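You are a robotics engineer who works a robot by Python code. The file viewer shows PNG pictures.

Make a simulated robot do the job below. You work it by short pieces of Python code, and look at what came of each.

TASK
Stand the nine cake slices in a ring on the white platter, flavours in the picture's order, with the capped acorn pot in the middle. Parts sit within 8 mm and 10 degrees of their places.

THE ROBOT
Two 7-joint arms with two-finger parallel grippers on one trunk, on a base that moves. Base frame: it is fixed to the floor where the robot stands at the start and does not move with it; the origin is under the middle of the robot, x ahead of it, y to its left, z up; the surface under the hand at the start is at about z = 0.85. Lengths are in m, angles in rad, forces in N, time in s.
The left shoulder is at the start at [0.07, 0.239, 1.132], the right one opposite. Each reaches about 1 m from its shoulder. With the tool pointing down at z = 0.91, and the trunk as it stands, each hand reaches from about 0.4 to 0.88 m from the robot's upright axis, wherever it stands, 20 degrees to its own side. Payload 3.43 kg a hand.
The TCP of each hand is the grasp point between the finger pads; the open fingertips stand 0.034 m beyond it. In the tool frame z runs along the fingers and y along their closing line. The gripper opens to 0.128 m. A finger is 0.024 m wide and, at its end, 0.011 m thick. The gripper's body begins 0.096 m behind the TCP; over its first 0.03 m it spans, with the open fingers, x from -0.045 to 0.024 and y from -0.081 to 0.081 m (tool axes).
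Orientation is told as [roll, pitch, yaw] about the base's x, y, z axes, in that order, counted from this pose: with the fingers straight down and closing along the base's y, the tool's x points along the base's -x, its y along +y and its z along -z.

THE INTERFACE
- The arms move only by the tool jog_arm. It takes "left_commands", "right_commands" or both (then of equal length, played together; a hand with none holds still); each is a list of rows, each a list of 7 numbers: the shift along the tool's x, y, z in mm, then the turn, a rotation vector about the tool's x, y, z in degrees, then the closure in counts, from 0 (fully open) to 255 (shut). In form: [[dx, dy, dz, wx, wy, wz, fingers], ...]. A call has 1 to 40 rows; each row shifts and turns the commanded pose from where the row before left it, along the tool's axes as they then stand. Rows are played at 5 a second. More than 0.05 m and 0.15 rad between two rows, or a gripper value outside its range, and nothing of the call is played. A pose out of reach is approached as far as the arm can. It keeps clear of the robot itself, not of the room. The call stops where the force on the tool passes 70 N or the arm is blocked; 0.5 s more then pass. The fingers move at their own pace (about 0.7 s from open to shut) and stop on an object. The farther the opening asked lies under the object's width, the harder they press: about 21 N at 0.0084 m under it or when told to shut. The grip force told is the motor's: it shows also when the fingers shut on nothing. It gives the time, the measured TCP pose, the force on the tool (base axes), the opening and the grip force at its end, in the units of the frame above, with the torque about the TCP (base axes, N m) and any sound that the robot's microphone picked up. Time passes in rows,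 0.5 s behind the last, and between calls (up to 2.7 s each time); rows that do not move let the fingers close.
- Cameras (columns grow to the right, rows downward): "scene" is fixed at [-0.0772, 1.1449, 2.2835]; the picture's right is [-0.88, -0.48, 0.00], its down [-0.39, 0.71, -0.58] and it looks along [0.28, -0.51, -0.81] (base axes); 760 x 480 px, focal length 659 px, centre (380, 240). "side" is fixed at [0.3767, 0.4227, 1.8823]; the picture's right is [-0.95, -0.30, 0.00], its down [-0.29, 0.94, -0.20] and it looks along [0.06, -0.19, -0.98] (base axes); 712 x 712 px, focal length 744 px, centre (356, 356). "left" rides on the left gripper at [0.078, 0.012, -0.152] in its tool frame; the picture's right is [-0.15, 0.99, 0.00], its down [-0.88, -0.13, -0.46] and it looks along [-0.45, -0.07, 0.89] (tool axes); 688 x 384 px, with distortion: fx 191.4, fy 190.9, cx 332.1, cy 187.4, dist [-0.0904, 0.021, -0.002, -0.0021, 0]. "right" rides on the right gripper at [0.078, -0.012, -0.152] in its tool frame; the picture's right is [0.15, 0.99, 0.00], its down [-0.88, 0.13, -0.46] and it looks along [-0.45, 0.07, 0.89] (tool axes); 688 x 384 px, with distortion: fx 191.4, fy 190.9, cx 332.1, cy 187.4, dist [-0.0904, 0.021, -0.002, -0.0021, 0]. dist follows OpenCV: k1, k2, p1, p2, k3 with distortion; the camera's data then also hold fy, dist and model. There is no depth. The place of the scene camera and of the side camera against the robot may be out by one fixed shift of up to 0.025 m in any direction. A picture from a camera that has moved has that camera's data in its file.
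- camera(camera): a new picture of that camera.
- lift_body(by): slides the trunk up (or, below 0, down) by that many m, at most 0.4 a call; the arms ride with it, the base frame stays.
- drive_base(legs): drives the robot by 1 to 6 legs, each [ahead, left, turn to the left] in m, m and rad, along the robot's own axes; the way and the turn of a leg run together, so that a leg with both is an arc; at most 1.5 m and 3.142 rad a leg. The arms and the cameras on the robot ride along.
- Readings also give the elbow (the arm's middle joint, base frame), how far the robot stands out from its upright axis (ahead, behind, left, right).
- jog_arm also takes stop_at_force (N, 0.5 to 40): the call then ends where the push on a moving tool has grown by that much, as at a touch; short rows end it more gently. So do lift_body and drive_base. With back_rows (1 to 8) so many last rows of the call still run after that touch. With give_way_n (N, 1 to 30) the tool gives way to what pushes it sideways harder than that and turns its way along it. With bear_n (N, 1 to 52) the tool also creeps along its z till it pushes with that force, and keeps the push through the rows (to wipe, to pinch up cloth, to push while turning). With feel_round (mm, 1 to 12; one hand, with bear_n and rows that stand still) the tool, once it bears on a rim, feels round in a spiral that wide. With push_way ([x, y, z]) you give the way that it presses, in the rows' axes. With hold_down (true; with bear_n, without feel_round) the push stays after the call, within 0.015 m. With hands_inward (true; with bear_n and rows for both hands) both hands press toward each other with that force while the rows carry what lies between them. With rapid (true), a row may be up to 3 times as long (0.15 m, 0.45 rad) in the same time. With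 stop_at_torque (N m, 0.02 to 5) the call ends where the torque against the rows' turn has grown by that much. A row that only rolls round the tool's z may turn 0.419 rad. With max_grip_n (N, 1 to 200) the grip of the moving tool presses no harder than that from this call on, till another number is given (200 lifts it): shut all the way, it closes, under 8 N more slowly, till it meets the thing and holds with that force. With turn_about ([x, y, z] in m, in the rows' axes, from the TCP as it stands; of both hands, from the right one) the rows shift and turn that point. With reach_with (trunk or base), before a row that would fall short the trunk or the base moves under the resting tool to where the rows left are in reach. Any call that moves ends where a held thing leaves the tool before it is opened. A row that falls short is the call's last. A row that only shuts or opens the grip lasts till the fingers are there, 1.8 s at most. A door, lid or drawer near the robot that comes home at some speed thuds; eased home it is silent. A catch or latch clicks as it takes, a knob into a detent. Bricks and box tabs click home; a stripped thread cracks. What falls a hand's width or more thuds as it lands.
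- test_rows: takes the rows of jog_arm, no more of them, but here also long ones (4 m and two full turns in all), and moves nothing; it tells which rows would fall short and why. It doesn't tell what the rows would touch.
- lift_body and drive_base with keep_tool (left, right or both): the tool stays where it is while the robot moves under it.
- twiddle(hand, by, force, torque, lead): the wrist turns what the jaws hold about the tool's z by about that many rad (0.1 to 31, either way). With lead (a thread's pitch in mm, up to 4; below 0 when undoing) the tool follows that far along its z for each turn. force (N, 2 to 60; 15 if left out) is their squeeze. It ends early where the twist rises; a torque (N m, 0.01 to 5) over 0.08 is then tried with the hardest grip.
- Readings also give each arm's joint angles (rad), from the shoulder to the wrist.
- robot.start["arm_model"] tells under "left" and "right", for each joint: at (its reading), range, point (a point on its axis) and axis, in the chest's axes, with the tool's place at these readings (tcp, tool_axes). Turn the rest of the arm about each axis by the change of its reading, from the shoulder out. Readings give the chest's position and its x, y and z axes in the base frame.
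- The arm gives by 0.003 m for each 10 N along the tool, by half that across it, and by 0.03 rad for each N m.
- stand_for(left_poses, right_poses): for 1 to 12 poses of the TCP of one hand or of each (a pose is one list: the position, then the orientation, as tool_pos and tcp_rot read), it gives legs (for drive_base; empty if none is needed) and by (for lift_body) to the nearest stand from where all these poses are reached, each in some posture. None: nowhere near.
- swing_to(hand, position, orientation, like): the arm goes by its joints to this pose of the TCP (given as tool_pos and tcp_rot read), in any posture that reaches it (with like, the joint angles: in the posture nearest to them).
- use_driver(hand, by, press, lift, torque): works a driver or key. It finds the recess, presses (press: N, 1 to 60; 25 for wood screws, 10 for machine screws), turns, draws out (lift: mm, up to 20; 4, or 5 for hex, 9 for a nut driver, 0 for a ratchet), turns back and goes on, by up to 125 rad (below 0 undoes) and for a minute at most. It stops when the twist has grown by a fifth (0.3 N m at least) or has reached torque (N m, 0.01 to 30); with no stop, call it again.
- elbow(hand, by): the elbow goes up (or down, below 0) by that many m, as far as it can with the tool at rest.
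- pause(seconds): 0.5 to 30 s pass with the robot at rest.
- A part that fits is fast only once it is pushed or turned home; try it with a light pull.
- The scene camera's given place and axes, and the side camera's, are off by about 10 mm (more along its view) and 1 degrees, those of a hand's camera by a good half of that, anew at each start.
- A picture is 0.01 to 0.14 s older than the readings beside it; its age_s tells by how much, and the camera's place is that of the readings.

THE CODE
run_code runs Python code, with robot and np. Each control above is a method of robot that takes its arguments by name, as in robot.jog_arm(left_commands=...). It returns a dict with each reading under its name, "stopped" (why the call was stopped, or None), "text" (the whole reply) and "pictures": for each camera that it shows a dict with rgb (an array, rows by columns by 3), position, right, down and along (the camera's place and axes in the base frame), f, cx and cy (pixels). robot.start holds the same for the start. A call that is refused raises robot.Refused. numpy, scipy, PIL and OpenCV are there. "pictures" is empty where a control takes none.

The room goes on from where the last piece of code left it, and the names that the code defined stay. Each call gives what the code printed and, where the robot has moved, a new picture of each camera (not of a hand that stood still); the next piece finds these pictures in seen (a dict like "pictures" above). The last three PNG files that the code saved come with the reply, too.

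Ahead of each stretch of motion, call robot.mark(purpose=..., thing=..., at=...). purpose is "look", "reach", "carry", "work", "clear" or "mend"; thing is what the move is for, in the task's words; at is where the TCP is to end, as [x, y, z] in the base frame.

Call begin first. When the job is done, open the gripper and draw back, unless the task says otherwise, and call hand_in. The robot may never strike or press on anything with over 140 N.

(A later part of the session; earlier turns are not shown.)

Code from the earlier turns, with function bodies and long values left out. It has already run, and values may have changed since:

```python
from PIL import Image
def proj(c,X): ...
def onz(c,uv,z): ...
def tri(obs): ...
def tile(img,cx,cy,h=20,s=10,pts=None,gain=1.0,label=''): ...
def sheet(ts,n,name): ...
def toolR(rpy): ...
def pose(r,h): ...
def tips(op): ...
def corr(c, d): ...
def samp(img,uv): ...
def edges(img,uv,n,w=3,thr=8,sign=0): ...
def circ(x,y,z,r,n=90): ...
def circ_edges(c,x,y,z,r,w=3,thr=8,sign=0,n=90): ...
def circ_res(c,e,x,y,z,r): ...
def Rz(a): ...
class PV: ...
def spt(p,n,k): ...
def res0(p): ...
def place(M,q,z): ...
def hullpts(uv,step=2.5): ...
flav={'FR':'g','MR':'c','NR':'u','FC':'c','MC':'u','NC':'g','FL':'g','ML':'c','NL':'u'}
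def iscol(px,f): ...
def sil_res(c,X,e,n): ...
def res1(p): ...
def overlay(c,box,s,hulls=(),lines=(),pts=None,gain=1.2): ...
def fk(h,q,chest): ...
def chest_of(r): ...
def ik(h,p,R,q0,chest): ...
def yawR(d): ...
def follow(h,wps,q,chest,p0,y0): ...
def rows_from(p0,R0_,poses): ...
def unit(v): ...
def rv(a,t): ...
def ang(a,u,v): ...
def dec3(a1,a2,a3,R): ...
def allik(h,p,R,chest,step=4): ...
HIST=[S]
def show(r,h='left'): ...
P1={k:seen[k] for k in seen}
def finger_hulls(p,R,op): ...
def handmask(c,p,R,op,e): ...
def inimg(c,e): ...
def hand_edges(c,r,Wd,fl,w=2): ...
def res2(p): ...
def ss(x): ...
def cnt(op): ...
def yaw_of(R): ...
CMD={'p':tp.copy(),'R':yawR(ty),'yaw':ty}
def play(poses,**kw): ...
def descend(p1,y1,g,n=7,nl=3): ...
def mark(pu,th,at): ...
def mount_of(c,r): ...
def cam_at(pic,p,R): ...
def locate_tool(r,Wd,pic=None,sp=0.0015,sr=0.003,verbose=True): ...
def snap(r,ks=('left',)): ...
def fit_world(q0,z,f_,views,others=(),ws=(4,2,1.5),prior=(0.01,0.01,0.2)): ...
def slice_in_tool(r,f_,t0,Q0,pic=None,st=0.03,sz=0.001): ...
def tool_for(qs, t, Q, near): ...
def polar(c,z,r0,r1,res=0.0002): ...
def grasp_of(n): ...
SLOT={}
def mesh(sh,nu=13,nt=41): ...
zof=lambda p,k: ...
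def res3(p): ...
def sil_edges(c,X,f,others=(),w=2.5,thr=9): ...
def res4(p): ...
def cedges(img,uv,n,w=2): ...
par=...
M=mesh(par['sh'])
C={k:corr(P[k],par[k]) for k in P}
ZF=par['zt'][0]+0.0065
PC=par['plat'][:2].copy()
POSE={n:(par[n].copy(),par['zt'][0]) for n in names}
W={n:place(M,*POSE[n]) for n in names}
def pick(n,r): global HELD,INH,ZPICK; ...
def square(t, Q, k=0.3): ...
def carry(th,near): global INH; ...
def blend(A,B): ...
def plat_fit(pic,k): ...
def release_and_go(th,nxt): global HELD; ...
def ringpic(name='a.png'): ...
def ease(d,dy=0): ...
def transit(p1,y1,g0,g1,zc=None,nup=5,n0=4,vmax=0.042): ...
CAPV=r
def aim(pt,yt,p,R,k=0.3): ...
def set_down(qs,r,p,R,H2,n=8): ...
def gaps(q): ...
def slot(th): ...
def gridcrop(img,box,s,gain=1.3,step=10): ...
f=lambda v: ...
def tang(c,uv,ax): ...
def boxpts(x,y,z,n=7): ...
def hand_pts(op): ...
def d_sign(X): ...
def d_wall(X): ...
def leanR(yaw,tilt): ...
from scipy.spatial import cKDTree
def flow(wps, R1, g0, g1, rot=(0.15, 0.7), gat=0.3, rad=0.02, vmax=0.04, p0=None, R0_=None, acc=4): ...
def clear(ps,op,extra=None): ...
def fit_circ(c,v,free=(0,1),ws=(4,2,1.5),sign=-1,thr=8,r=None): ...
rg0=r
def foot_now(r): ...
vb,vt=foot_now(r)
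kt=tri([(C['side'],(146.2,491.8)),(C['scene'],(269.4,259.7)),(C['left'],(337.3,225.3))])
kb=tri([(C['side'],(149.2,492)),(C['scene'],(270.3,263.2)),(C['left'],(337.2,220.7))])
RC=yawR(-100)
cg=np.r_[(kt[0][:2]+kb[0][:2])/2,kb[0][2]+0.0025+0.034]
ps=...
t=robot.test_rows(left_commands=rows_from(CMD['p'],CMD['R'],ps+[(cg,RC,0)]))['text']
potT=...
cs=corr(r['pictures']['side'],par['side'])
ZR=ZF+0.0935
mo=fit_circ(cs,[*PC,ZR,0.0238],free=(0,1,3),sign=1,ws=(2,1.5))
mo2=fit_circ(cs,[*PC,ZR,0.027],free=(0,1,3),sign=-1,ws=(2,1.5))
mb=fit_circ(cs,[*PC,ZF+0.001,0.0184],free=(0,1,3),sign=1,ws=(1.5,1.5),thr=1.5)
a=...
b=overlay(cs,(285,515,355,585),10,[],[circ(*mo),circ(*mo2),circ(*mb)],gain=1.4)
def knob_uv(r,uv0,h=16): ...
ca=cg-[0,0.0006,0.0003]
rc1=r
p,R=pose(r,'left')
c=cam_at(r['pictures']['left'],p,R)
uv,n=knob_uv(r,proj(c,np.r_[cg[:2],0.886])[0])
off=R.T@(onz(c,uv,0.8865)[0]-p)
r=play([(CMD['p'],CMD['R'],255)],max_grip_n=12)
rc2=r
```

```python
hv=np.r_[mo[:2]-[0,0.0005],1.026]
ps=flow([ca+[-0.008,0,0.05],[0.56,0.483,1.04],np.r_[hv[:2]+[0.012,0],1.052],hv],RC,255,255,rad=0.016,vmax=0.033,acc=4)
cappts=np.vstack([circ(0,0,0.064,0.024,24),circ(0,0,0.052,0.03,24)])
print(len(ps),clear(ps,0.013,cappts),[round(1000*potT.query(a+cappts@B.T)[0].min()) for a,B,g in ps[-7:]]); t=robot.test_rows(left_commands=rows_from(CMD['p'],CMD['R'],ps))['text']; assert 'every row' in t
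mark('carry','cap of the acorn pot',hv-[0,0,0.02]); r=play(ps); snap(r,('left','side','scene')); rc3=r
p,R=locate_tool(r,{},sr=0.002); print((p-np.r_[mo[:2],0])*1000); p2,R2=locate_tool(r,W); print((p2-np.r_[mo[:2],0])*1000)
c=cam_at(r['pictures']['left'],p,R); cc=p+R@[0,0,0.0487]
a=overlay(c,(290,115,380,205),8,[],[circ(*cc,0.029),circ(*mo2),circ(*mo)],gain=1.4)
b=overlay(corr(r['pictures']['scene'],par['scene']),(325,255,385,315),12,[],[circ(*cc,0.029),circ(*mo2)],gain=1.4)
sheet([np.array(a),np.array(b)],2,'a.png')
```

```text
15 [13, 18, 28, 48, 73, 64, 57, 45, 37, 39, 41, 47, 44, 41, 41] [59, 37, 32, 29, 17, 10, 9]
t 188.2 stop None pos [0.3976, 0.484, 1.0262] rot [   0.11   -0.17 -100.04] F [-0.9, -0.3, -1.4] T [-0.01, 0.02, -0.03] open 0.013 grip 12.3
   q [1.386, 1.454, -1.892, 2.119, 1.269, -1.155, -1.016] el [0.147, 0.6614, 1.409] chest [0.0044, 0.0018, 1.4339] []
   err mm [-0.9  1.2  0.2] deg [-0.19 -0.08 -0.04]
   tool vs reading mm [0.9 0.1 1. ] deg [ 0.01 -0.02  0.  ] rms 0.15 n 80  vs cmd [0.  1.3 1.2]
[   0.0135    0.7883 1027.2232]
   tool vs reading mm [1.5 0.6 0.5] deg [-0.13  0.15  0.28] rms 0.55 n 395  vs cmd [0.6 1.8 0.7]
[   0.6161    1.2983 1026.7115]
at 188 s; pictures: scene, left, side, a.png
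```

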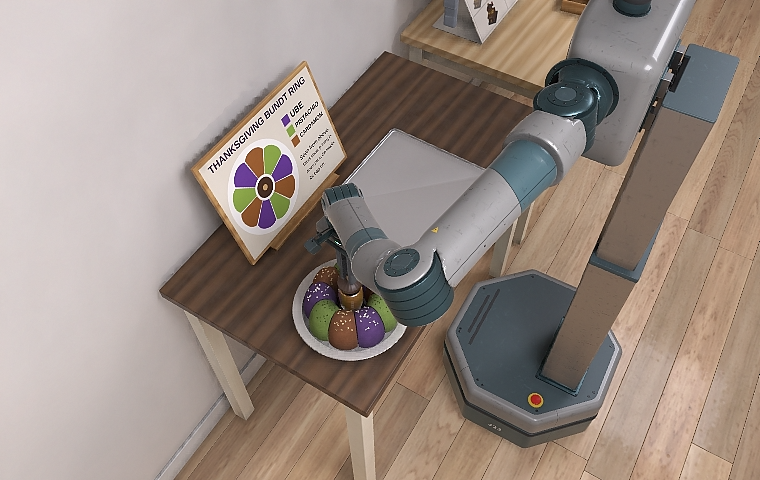

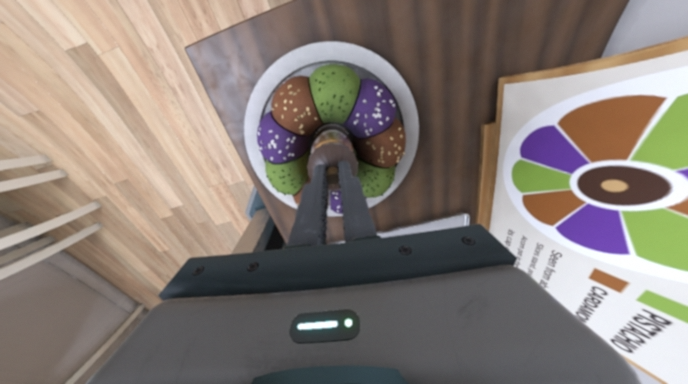

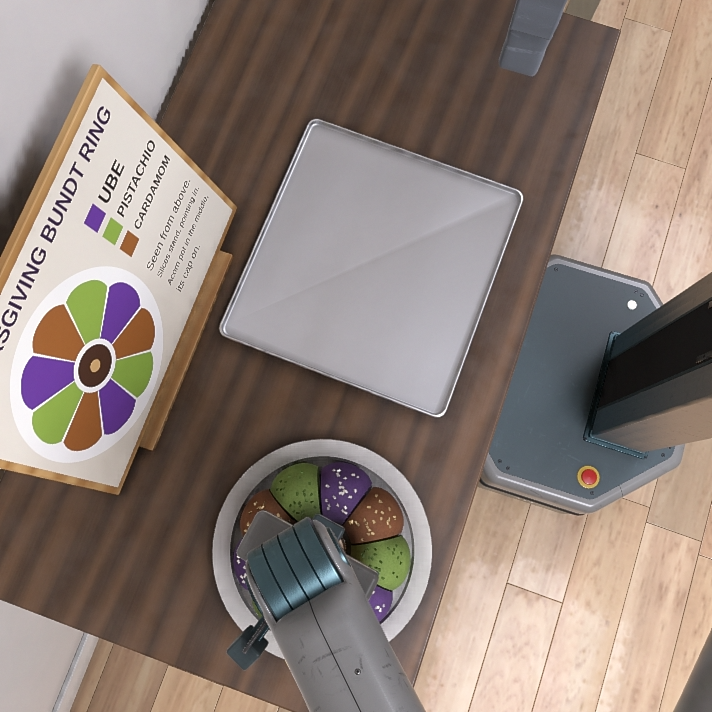

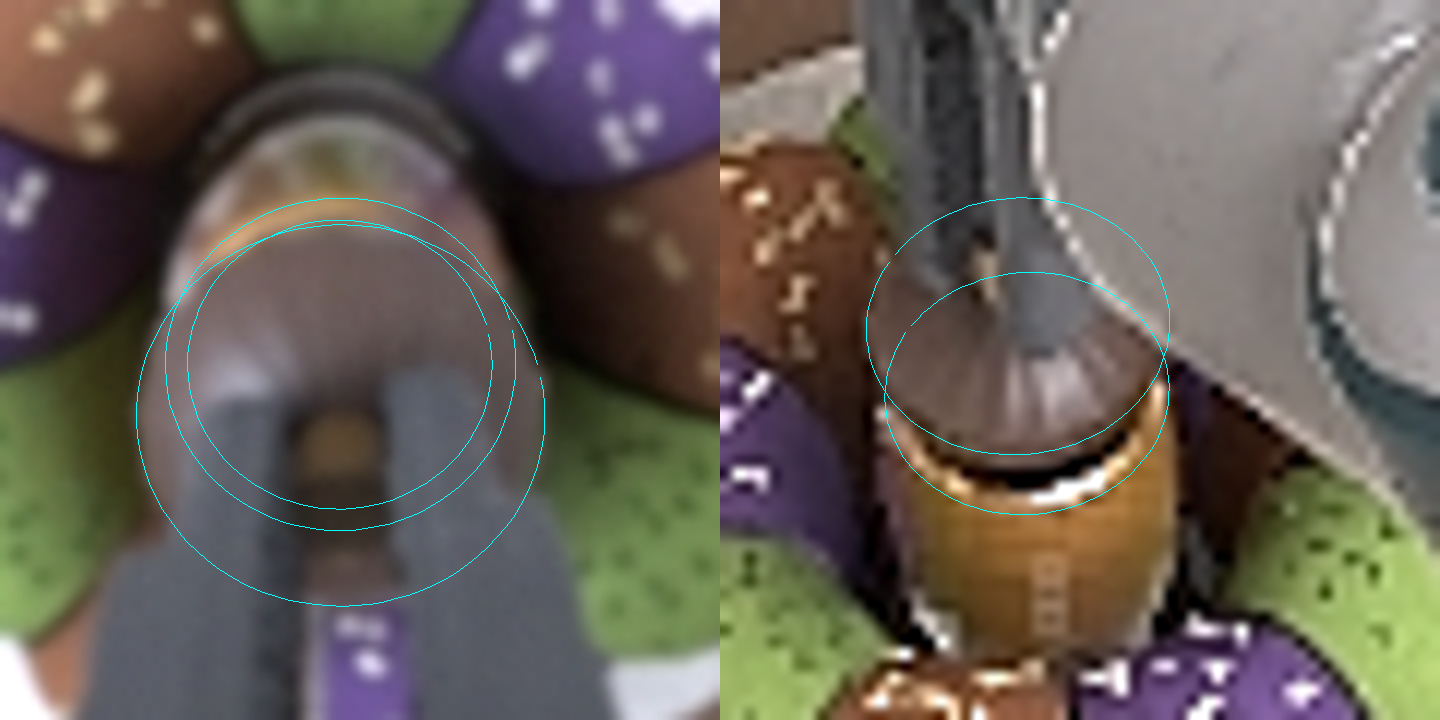

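```python
p0=CMD['p'].copy(); d=np.array([-0.0002,-0.0004,0])
ps=[(p0+d-[0,0,z/1000],RC,255) for z in (2,5,8,10,12,14,15.5,17,18.5,20,21.5,23,24.5,26)]
mark('carry','cap of the acorn pot',p0+d-[0,0,0.02]); r=play(ps,stop_at_force=4); snap(r,('left','side','scene')); rc4=r
p,R=locate_tool(r,{},sr=0.002); print((p-np.r_[mo[:2],0])*1000,'plug depth mm',(ZR+0.0638-p[2])*1000)
c=cam_at(r['pictures']['left'],p,R); cc=p+R@[0,0,0.0487]
a=overlay(c,(290,115,380,205),8,[],[circ(*cc,0.029)],gain=1.4)
b=overlay(corr(r['pictures']['scene'],par['scene']),(325,255,385,315),12,[],[],gain=1.4)
sheet([np.array(a),np.array(b)],2,'a.png')
```

```text
t 190.6 stop stopped in row 9 (left hand): the force on the tool changed by as much as was asked; the commanded pose now lies on the row's line, as far along as the tool got pos [0.3992, 0.4823, 1.011] rot [   0.11   -0.29 -100.04] F [0.9, -0.5, 0.9] T [-0.02, -0.07, -0.01] open 0.013 grip 12.1
   q [1.353, 1.436, -1.902, 2.098, 1.244, -1.117, -1.005] el [0.154, 0.6602, 1.4069] chest [0.0046, 0.0017, 1.4339] []
   err mm [ 0.9 -0.1 11. ] deg [-0.3  -0.06 -0.04]
   tool vs reading mm [-0.4  1.6 -0. ] deg [ 0.03  0.   -0.  ] rms 0.18 n 81  vs cmd [ 0.5  1.5 11. ]
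[   0.33      0.5986 1010.9676] plug depth mm 5.652591114445382
at 191 s; pictures: scene, left, side, a.png
```

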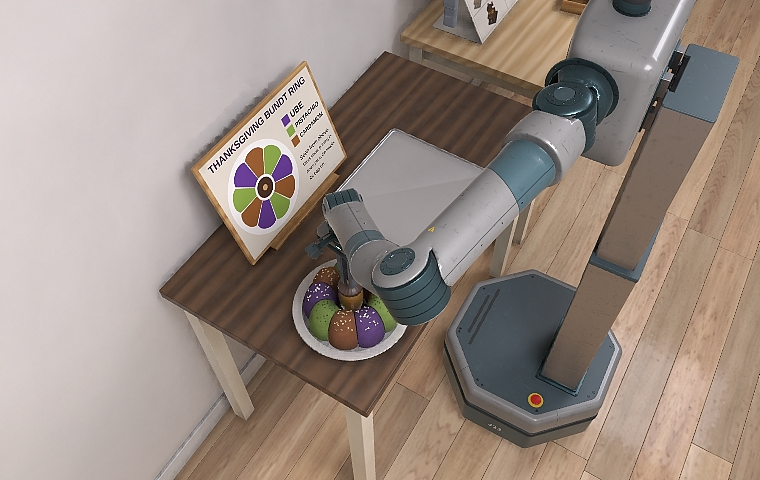

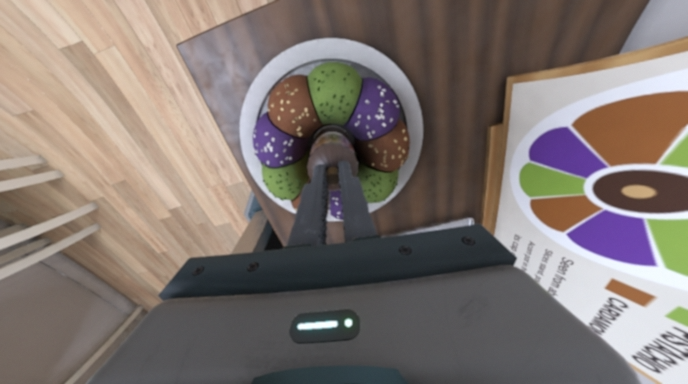

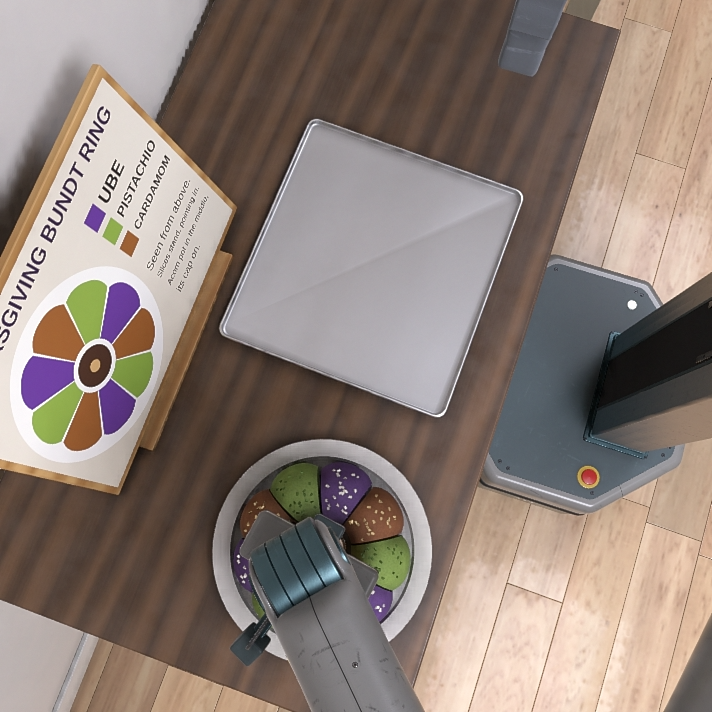

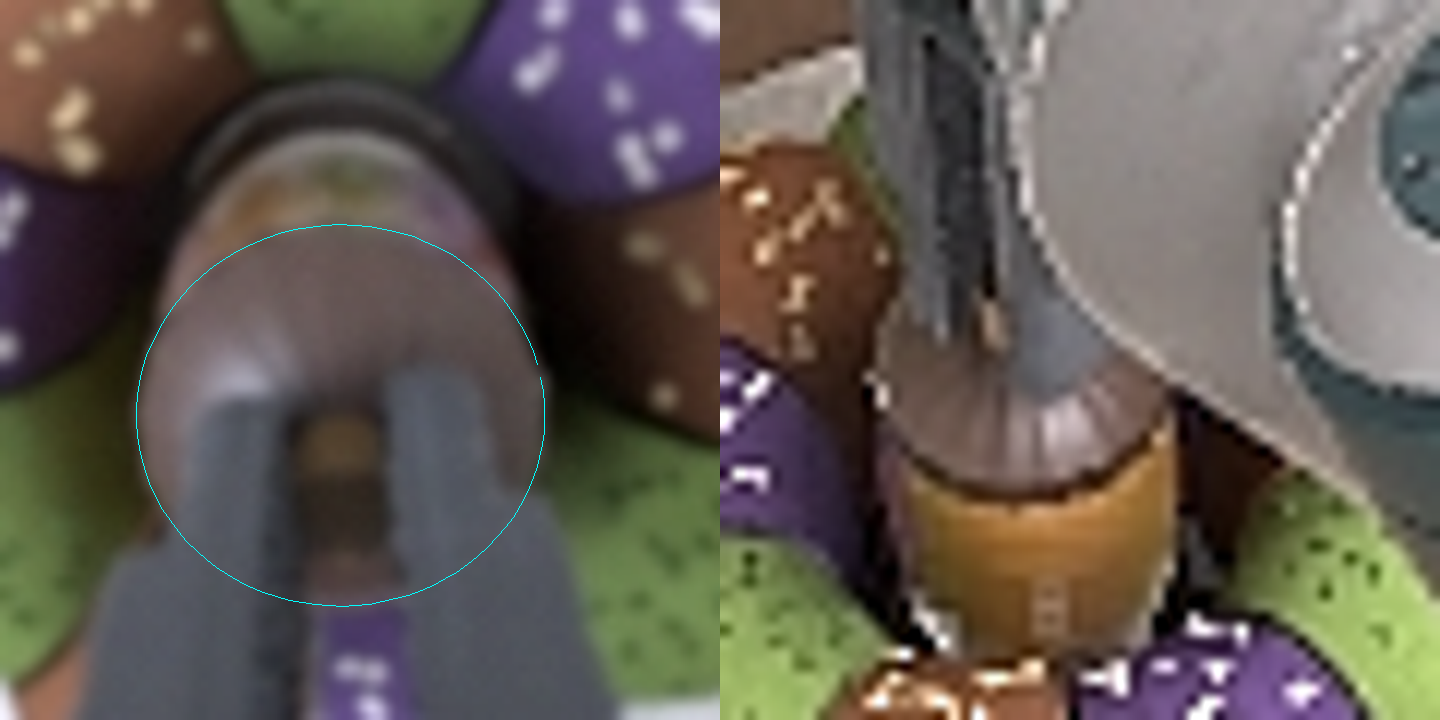

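```python
pp_,RR=pose(CAPV,'left'); c=cam_at(CAPV['pictures']['left'],pp_,RR)
g=lambda c:{**c,'rgb':(255*(c['rgb']/255)**0.55).astype('uint8')}
a=overlay(g(c),(545,125,645,205),7,[],[],gain=1.2); b=overlay(g(c),(545,125,645,205),7,[],[circ(*cg[:2],0.865,0.029),circ(*cg[:2],0.856,0.029),circ(*cg[:2],0.850,0.022)],gain=1.2)
pp_,RR=pose(rg0,'left'); c=cam_at(rg0['pictures']['left'],pp_,RR)
a2=overlay(g(c),(25,25,125,105),7,[],[],gain=1.2); b2=overlay(g(c),(25,25,125,105),7,[],[circ(*cg[:2],0.865,0.029),circ(*cg[:2],0.856,0.029),circ(*cg[:2],0.850,0.022)],gain=1.2)
sheet([np.array(v) for v in (a,b,a2,b2)],2,'a.png')
```

```text
at 191 s; pictures: a.png
```

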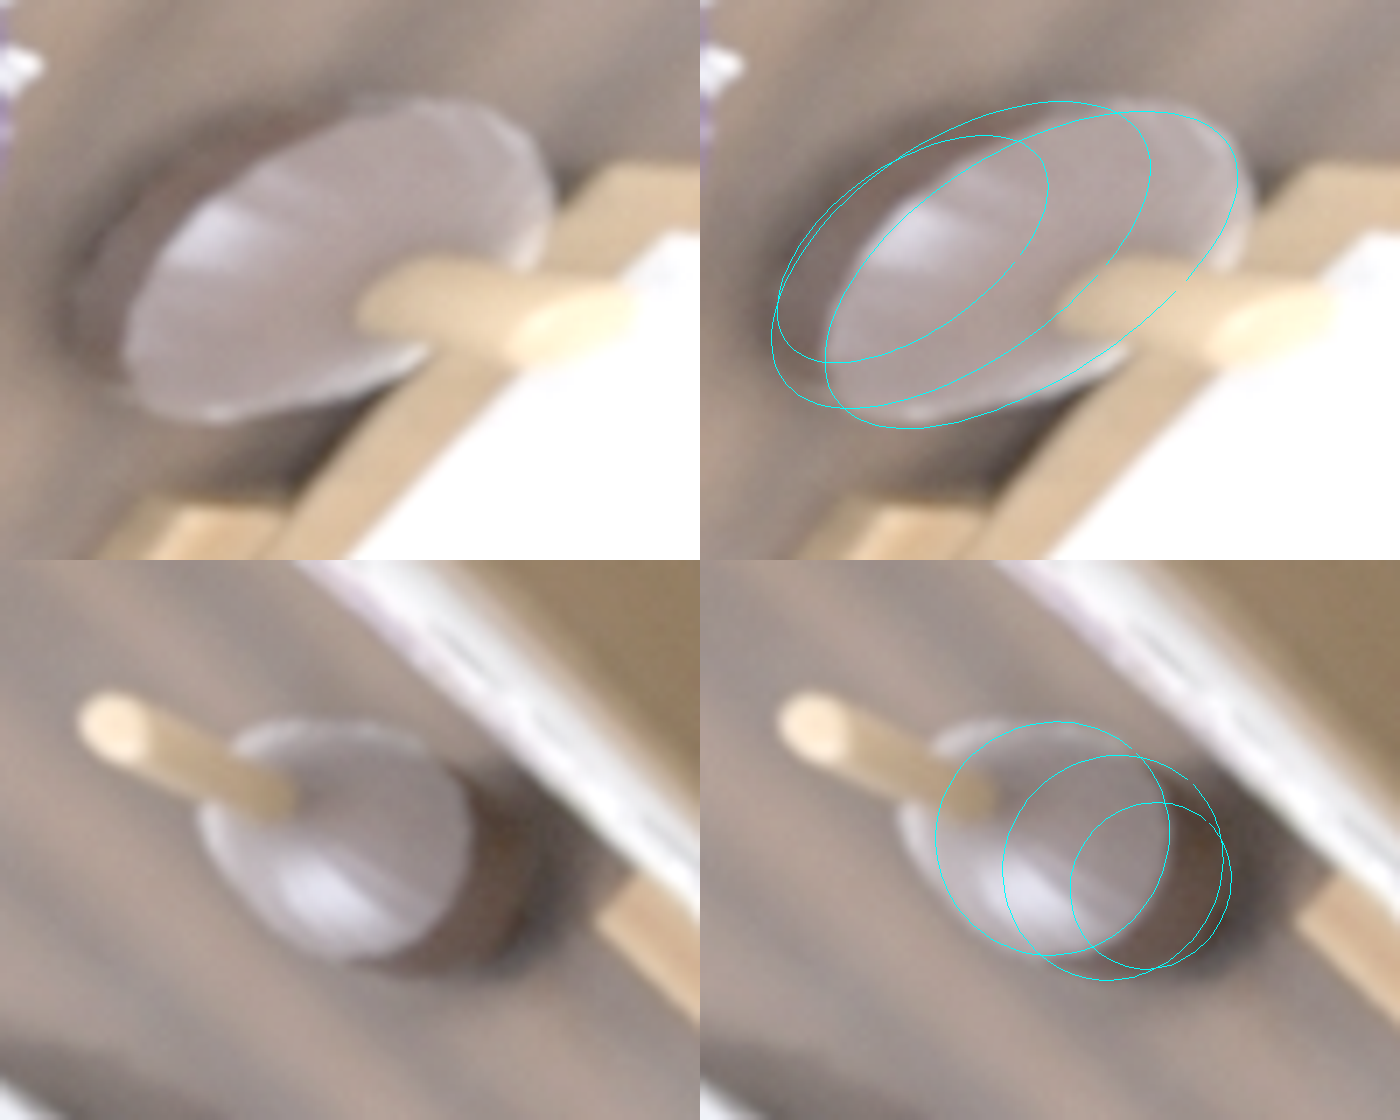

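```python
CMD['p'][2]=1.011
end=np.array([0.42,0.66,1.13])
ps=[(CMD['p'].copy(),RC,cnt(0.04))]+flow([CMD['p']+[0,0,0.085],end],RC,cnt(0.04),0,gat=0.2,rad=0.02,vmax=0.033,acc=4)
t=robot.test_rows(left_commands=rows_from(CMD['p'],CMD['R'],ps))['text']; assert 'every row' in t,t
mark('clear','cap of the acorn pot',end); r=play(ps); snap(r,('left','side','scene','right'))
cs=corr(r['pictures']['side'],par['side']); cc_=corr(r['pictures']['scene'],par['scene'])
ideal=[place(M,np.r_[PC+0.0007*np.array([np.cos(a),np.sin(a)]),a],ZF) for a in np.radians(np.arange(-50.8,280,40))]
kz=ZR+0.0444-0.006
overlay(cs,(220,447,425,652),6,ideal,[circ(*PC,kz,0.007),circ(*PC,ZR+0.009,0.029)],gain=1.1).save('a.png')
overlay(cc_,(285,245,420,365),8,[],[circ(*PC,kz,0.007)],gain=1.1).save('b.png')
plat_fit(r['pictures']['side'],'side')
for n,th in SLOT.items():
    q=POSE[n][0]; a=np.radians(round((th+50)/40)*40-50.8)
    print(n,flav[n],round(np.linalg.norm(place(np.array([0.075,0,0]),q,0)[0,:2]-PC-0.0757*np.array([np.cos(a),np.sin(a)]))*1000,1),round((np.degrees(q[2]-a)+180)%360-180,1))
Image.fromarray(np.abs(r['pictures']['side']['rgb'].astype(int)-P1['side']['rgb']).astype('uint8')).save('c.png')
print([ (h['time_s'],l) for h in HIST for l in h['text'].split('\n') if 'sound' in l or 'heard' in l or 'thud' in l])
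```

```text
t 193.8 stop None pos [0.4198, 0.6606, 1.1279] rot [  -0.17   -0.11 -100.04] F [-0.7, 0.9, -0.4] T [-0.03, 0.02, 0.04] open 0.1281 grip 0.1
   q [1.461, 1.609, -1.649, 1.738, 1.541, -1.388, -1.613] el [0.0864, 0.6704, 1.4286] chest [0.0042, 0.0023, 1.4339] []
   err mm [-0.2  0.6 -2.1] deg [-0.08  0.19 -0.04]
   platter side [-0.1 -0.2] 180
FL g 2.4 3.7
ML c 3.5 0.8
NL u 3.5 0.8
FR g 3.3 0.3
FC c 3.3 0.1
MC u 3.3 -0.3
NC g 3.4 -0.2
MR c 3.5 0.0
NR u 4.0 2.0
[]
at 194 s; pictures: scene, left, side, a.png, b.png, c.png
```

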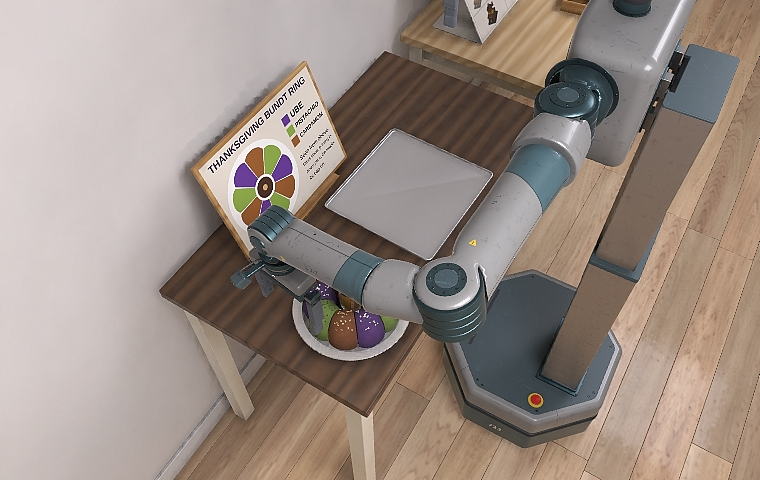

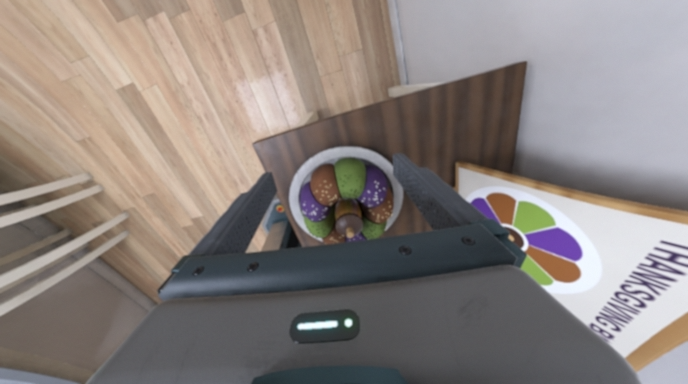

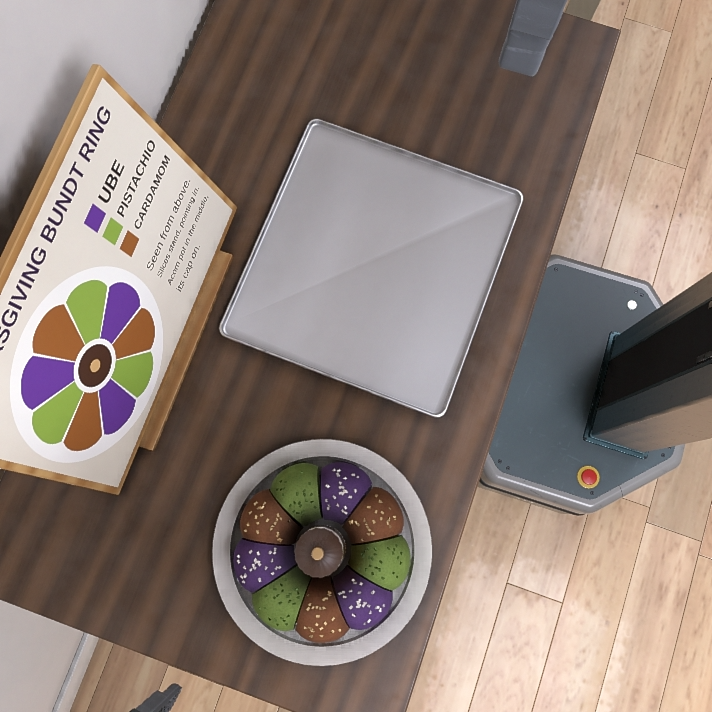

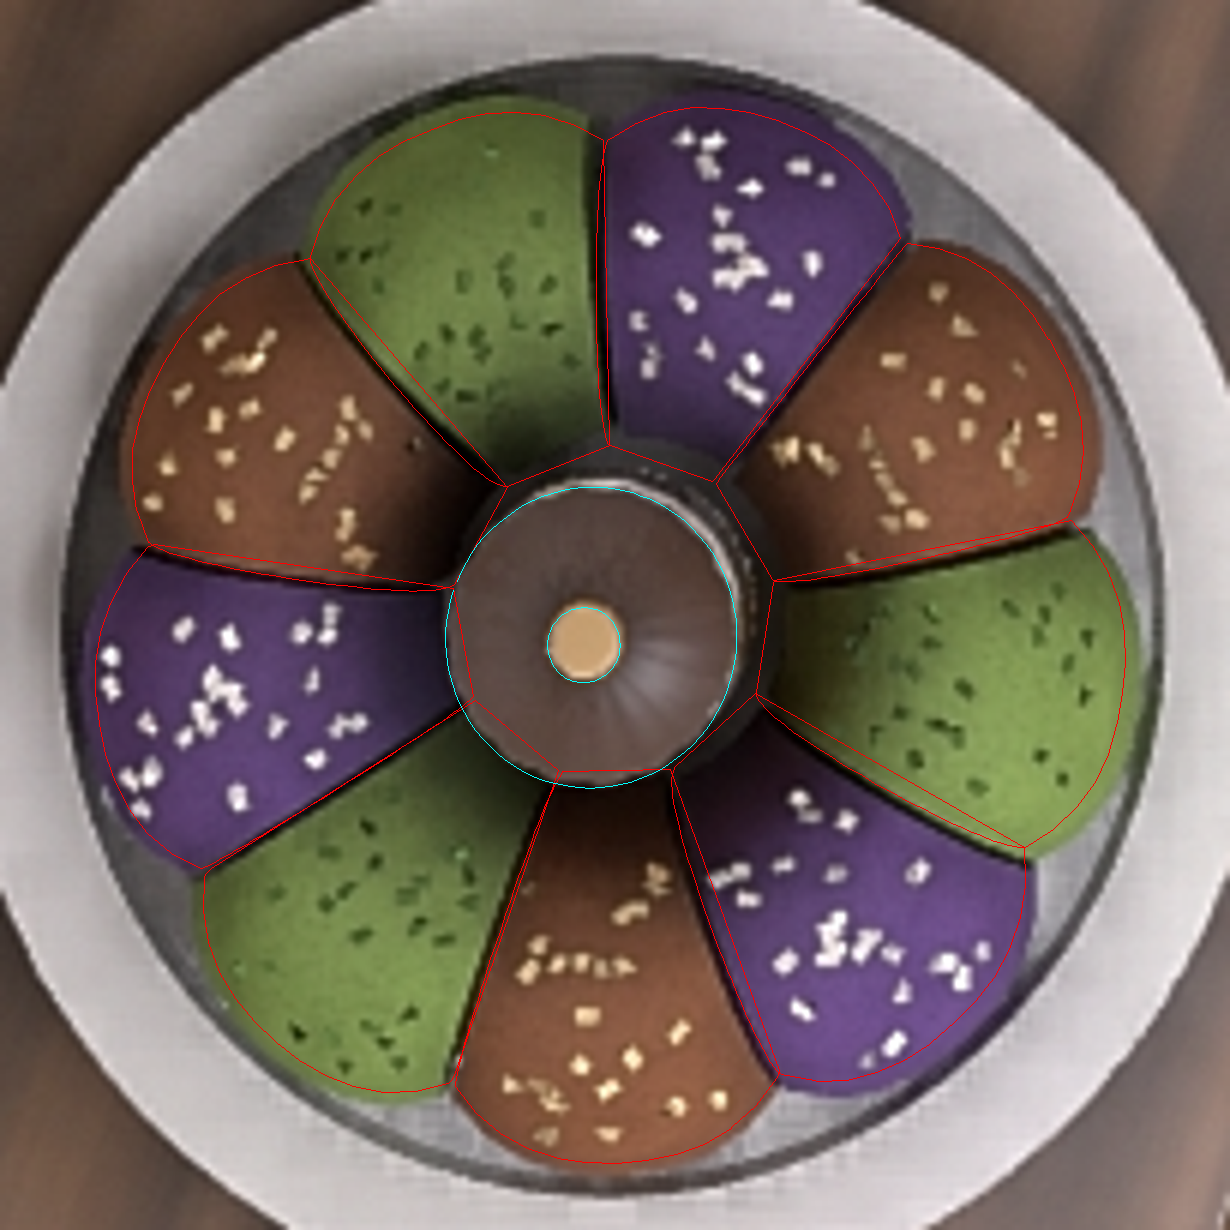

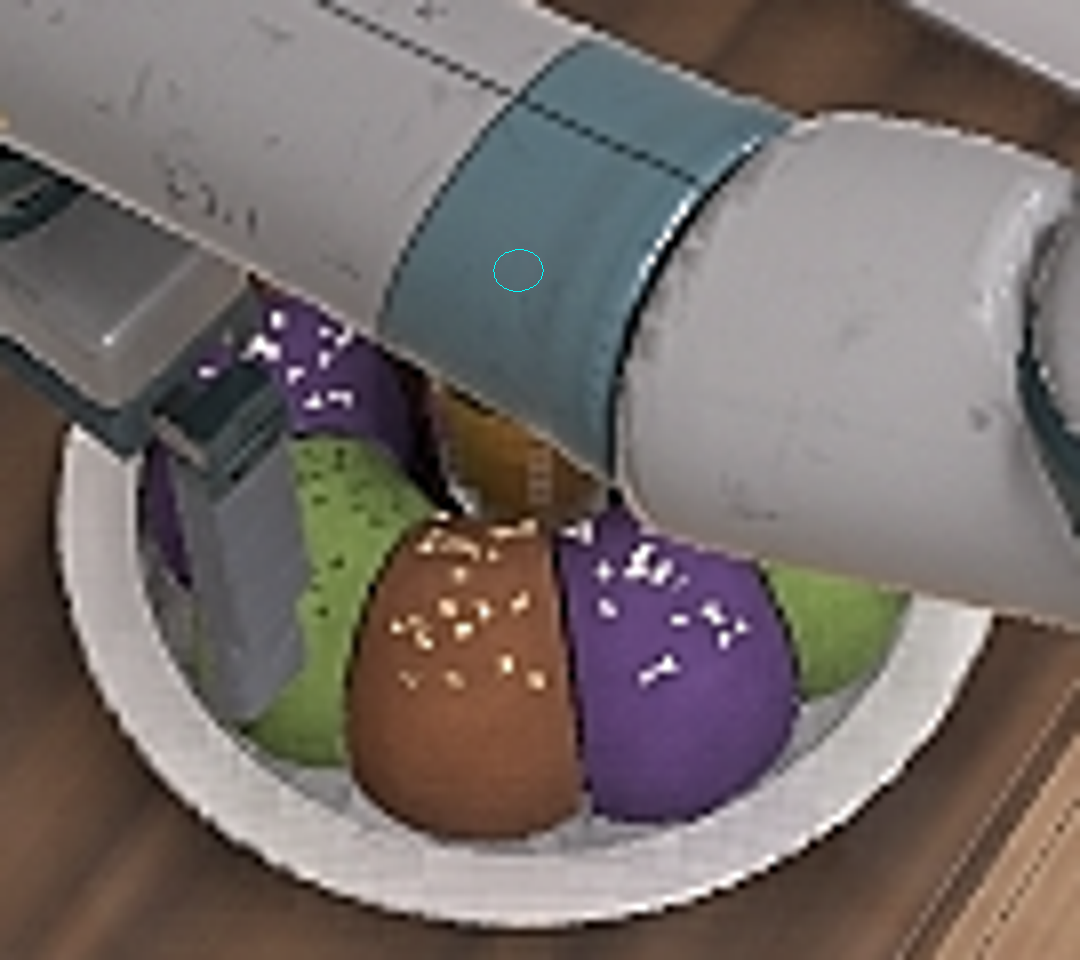

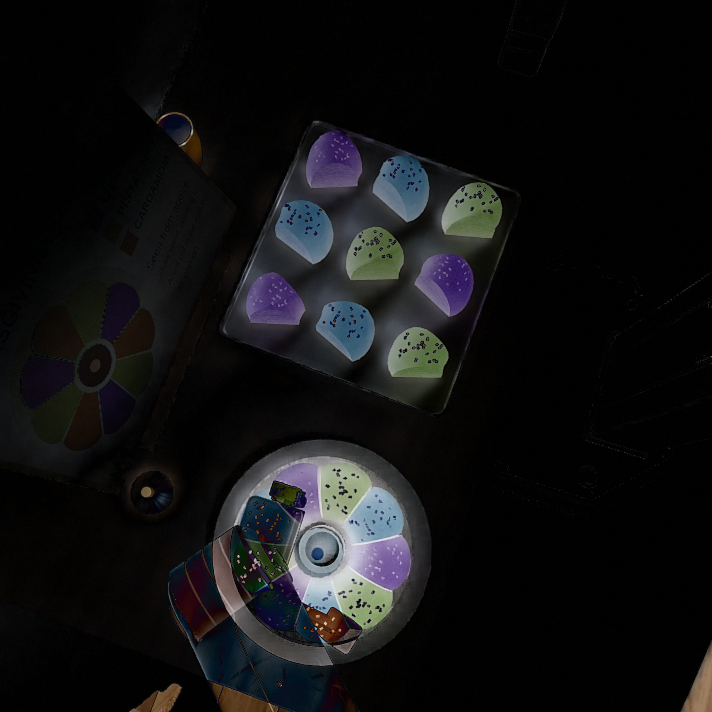

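Request:
hand_in()

```text
Handed in.
```

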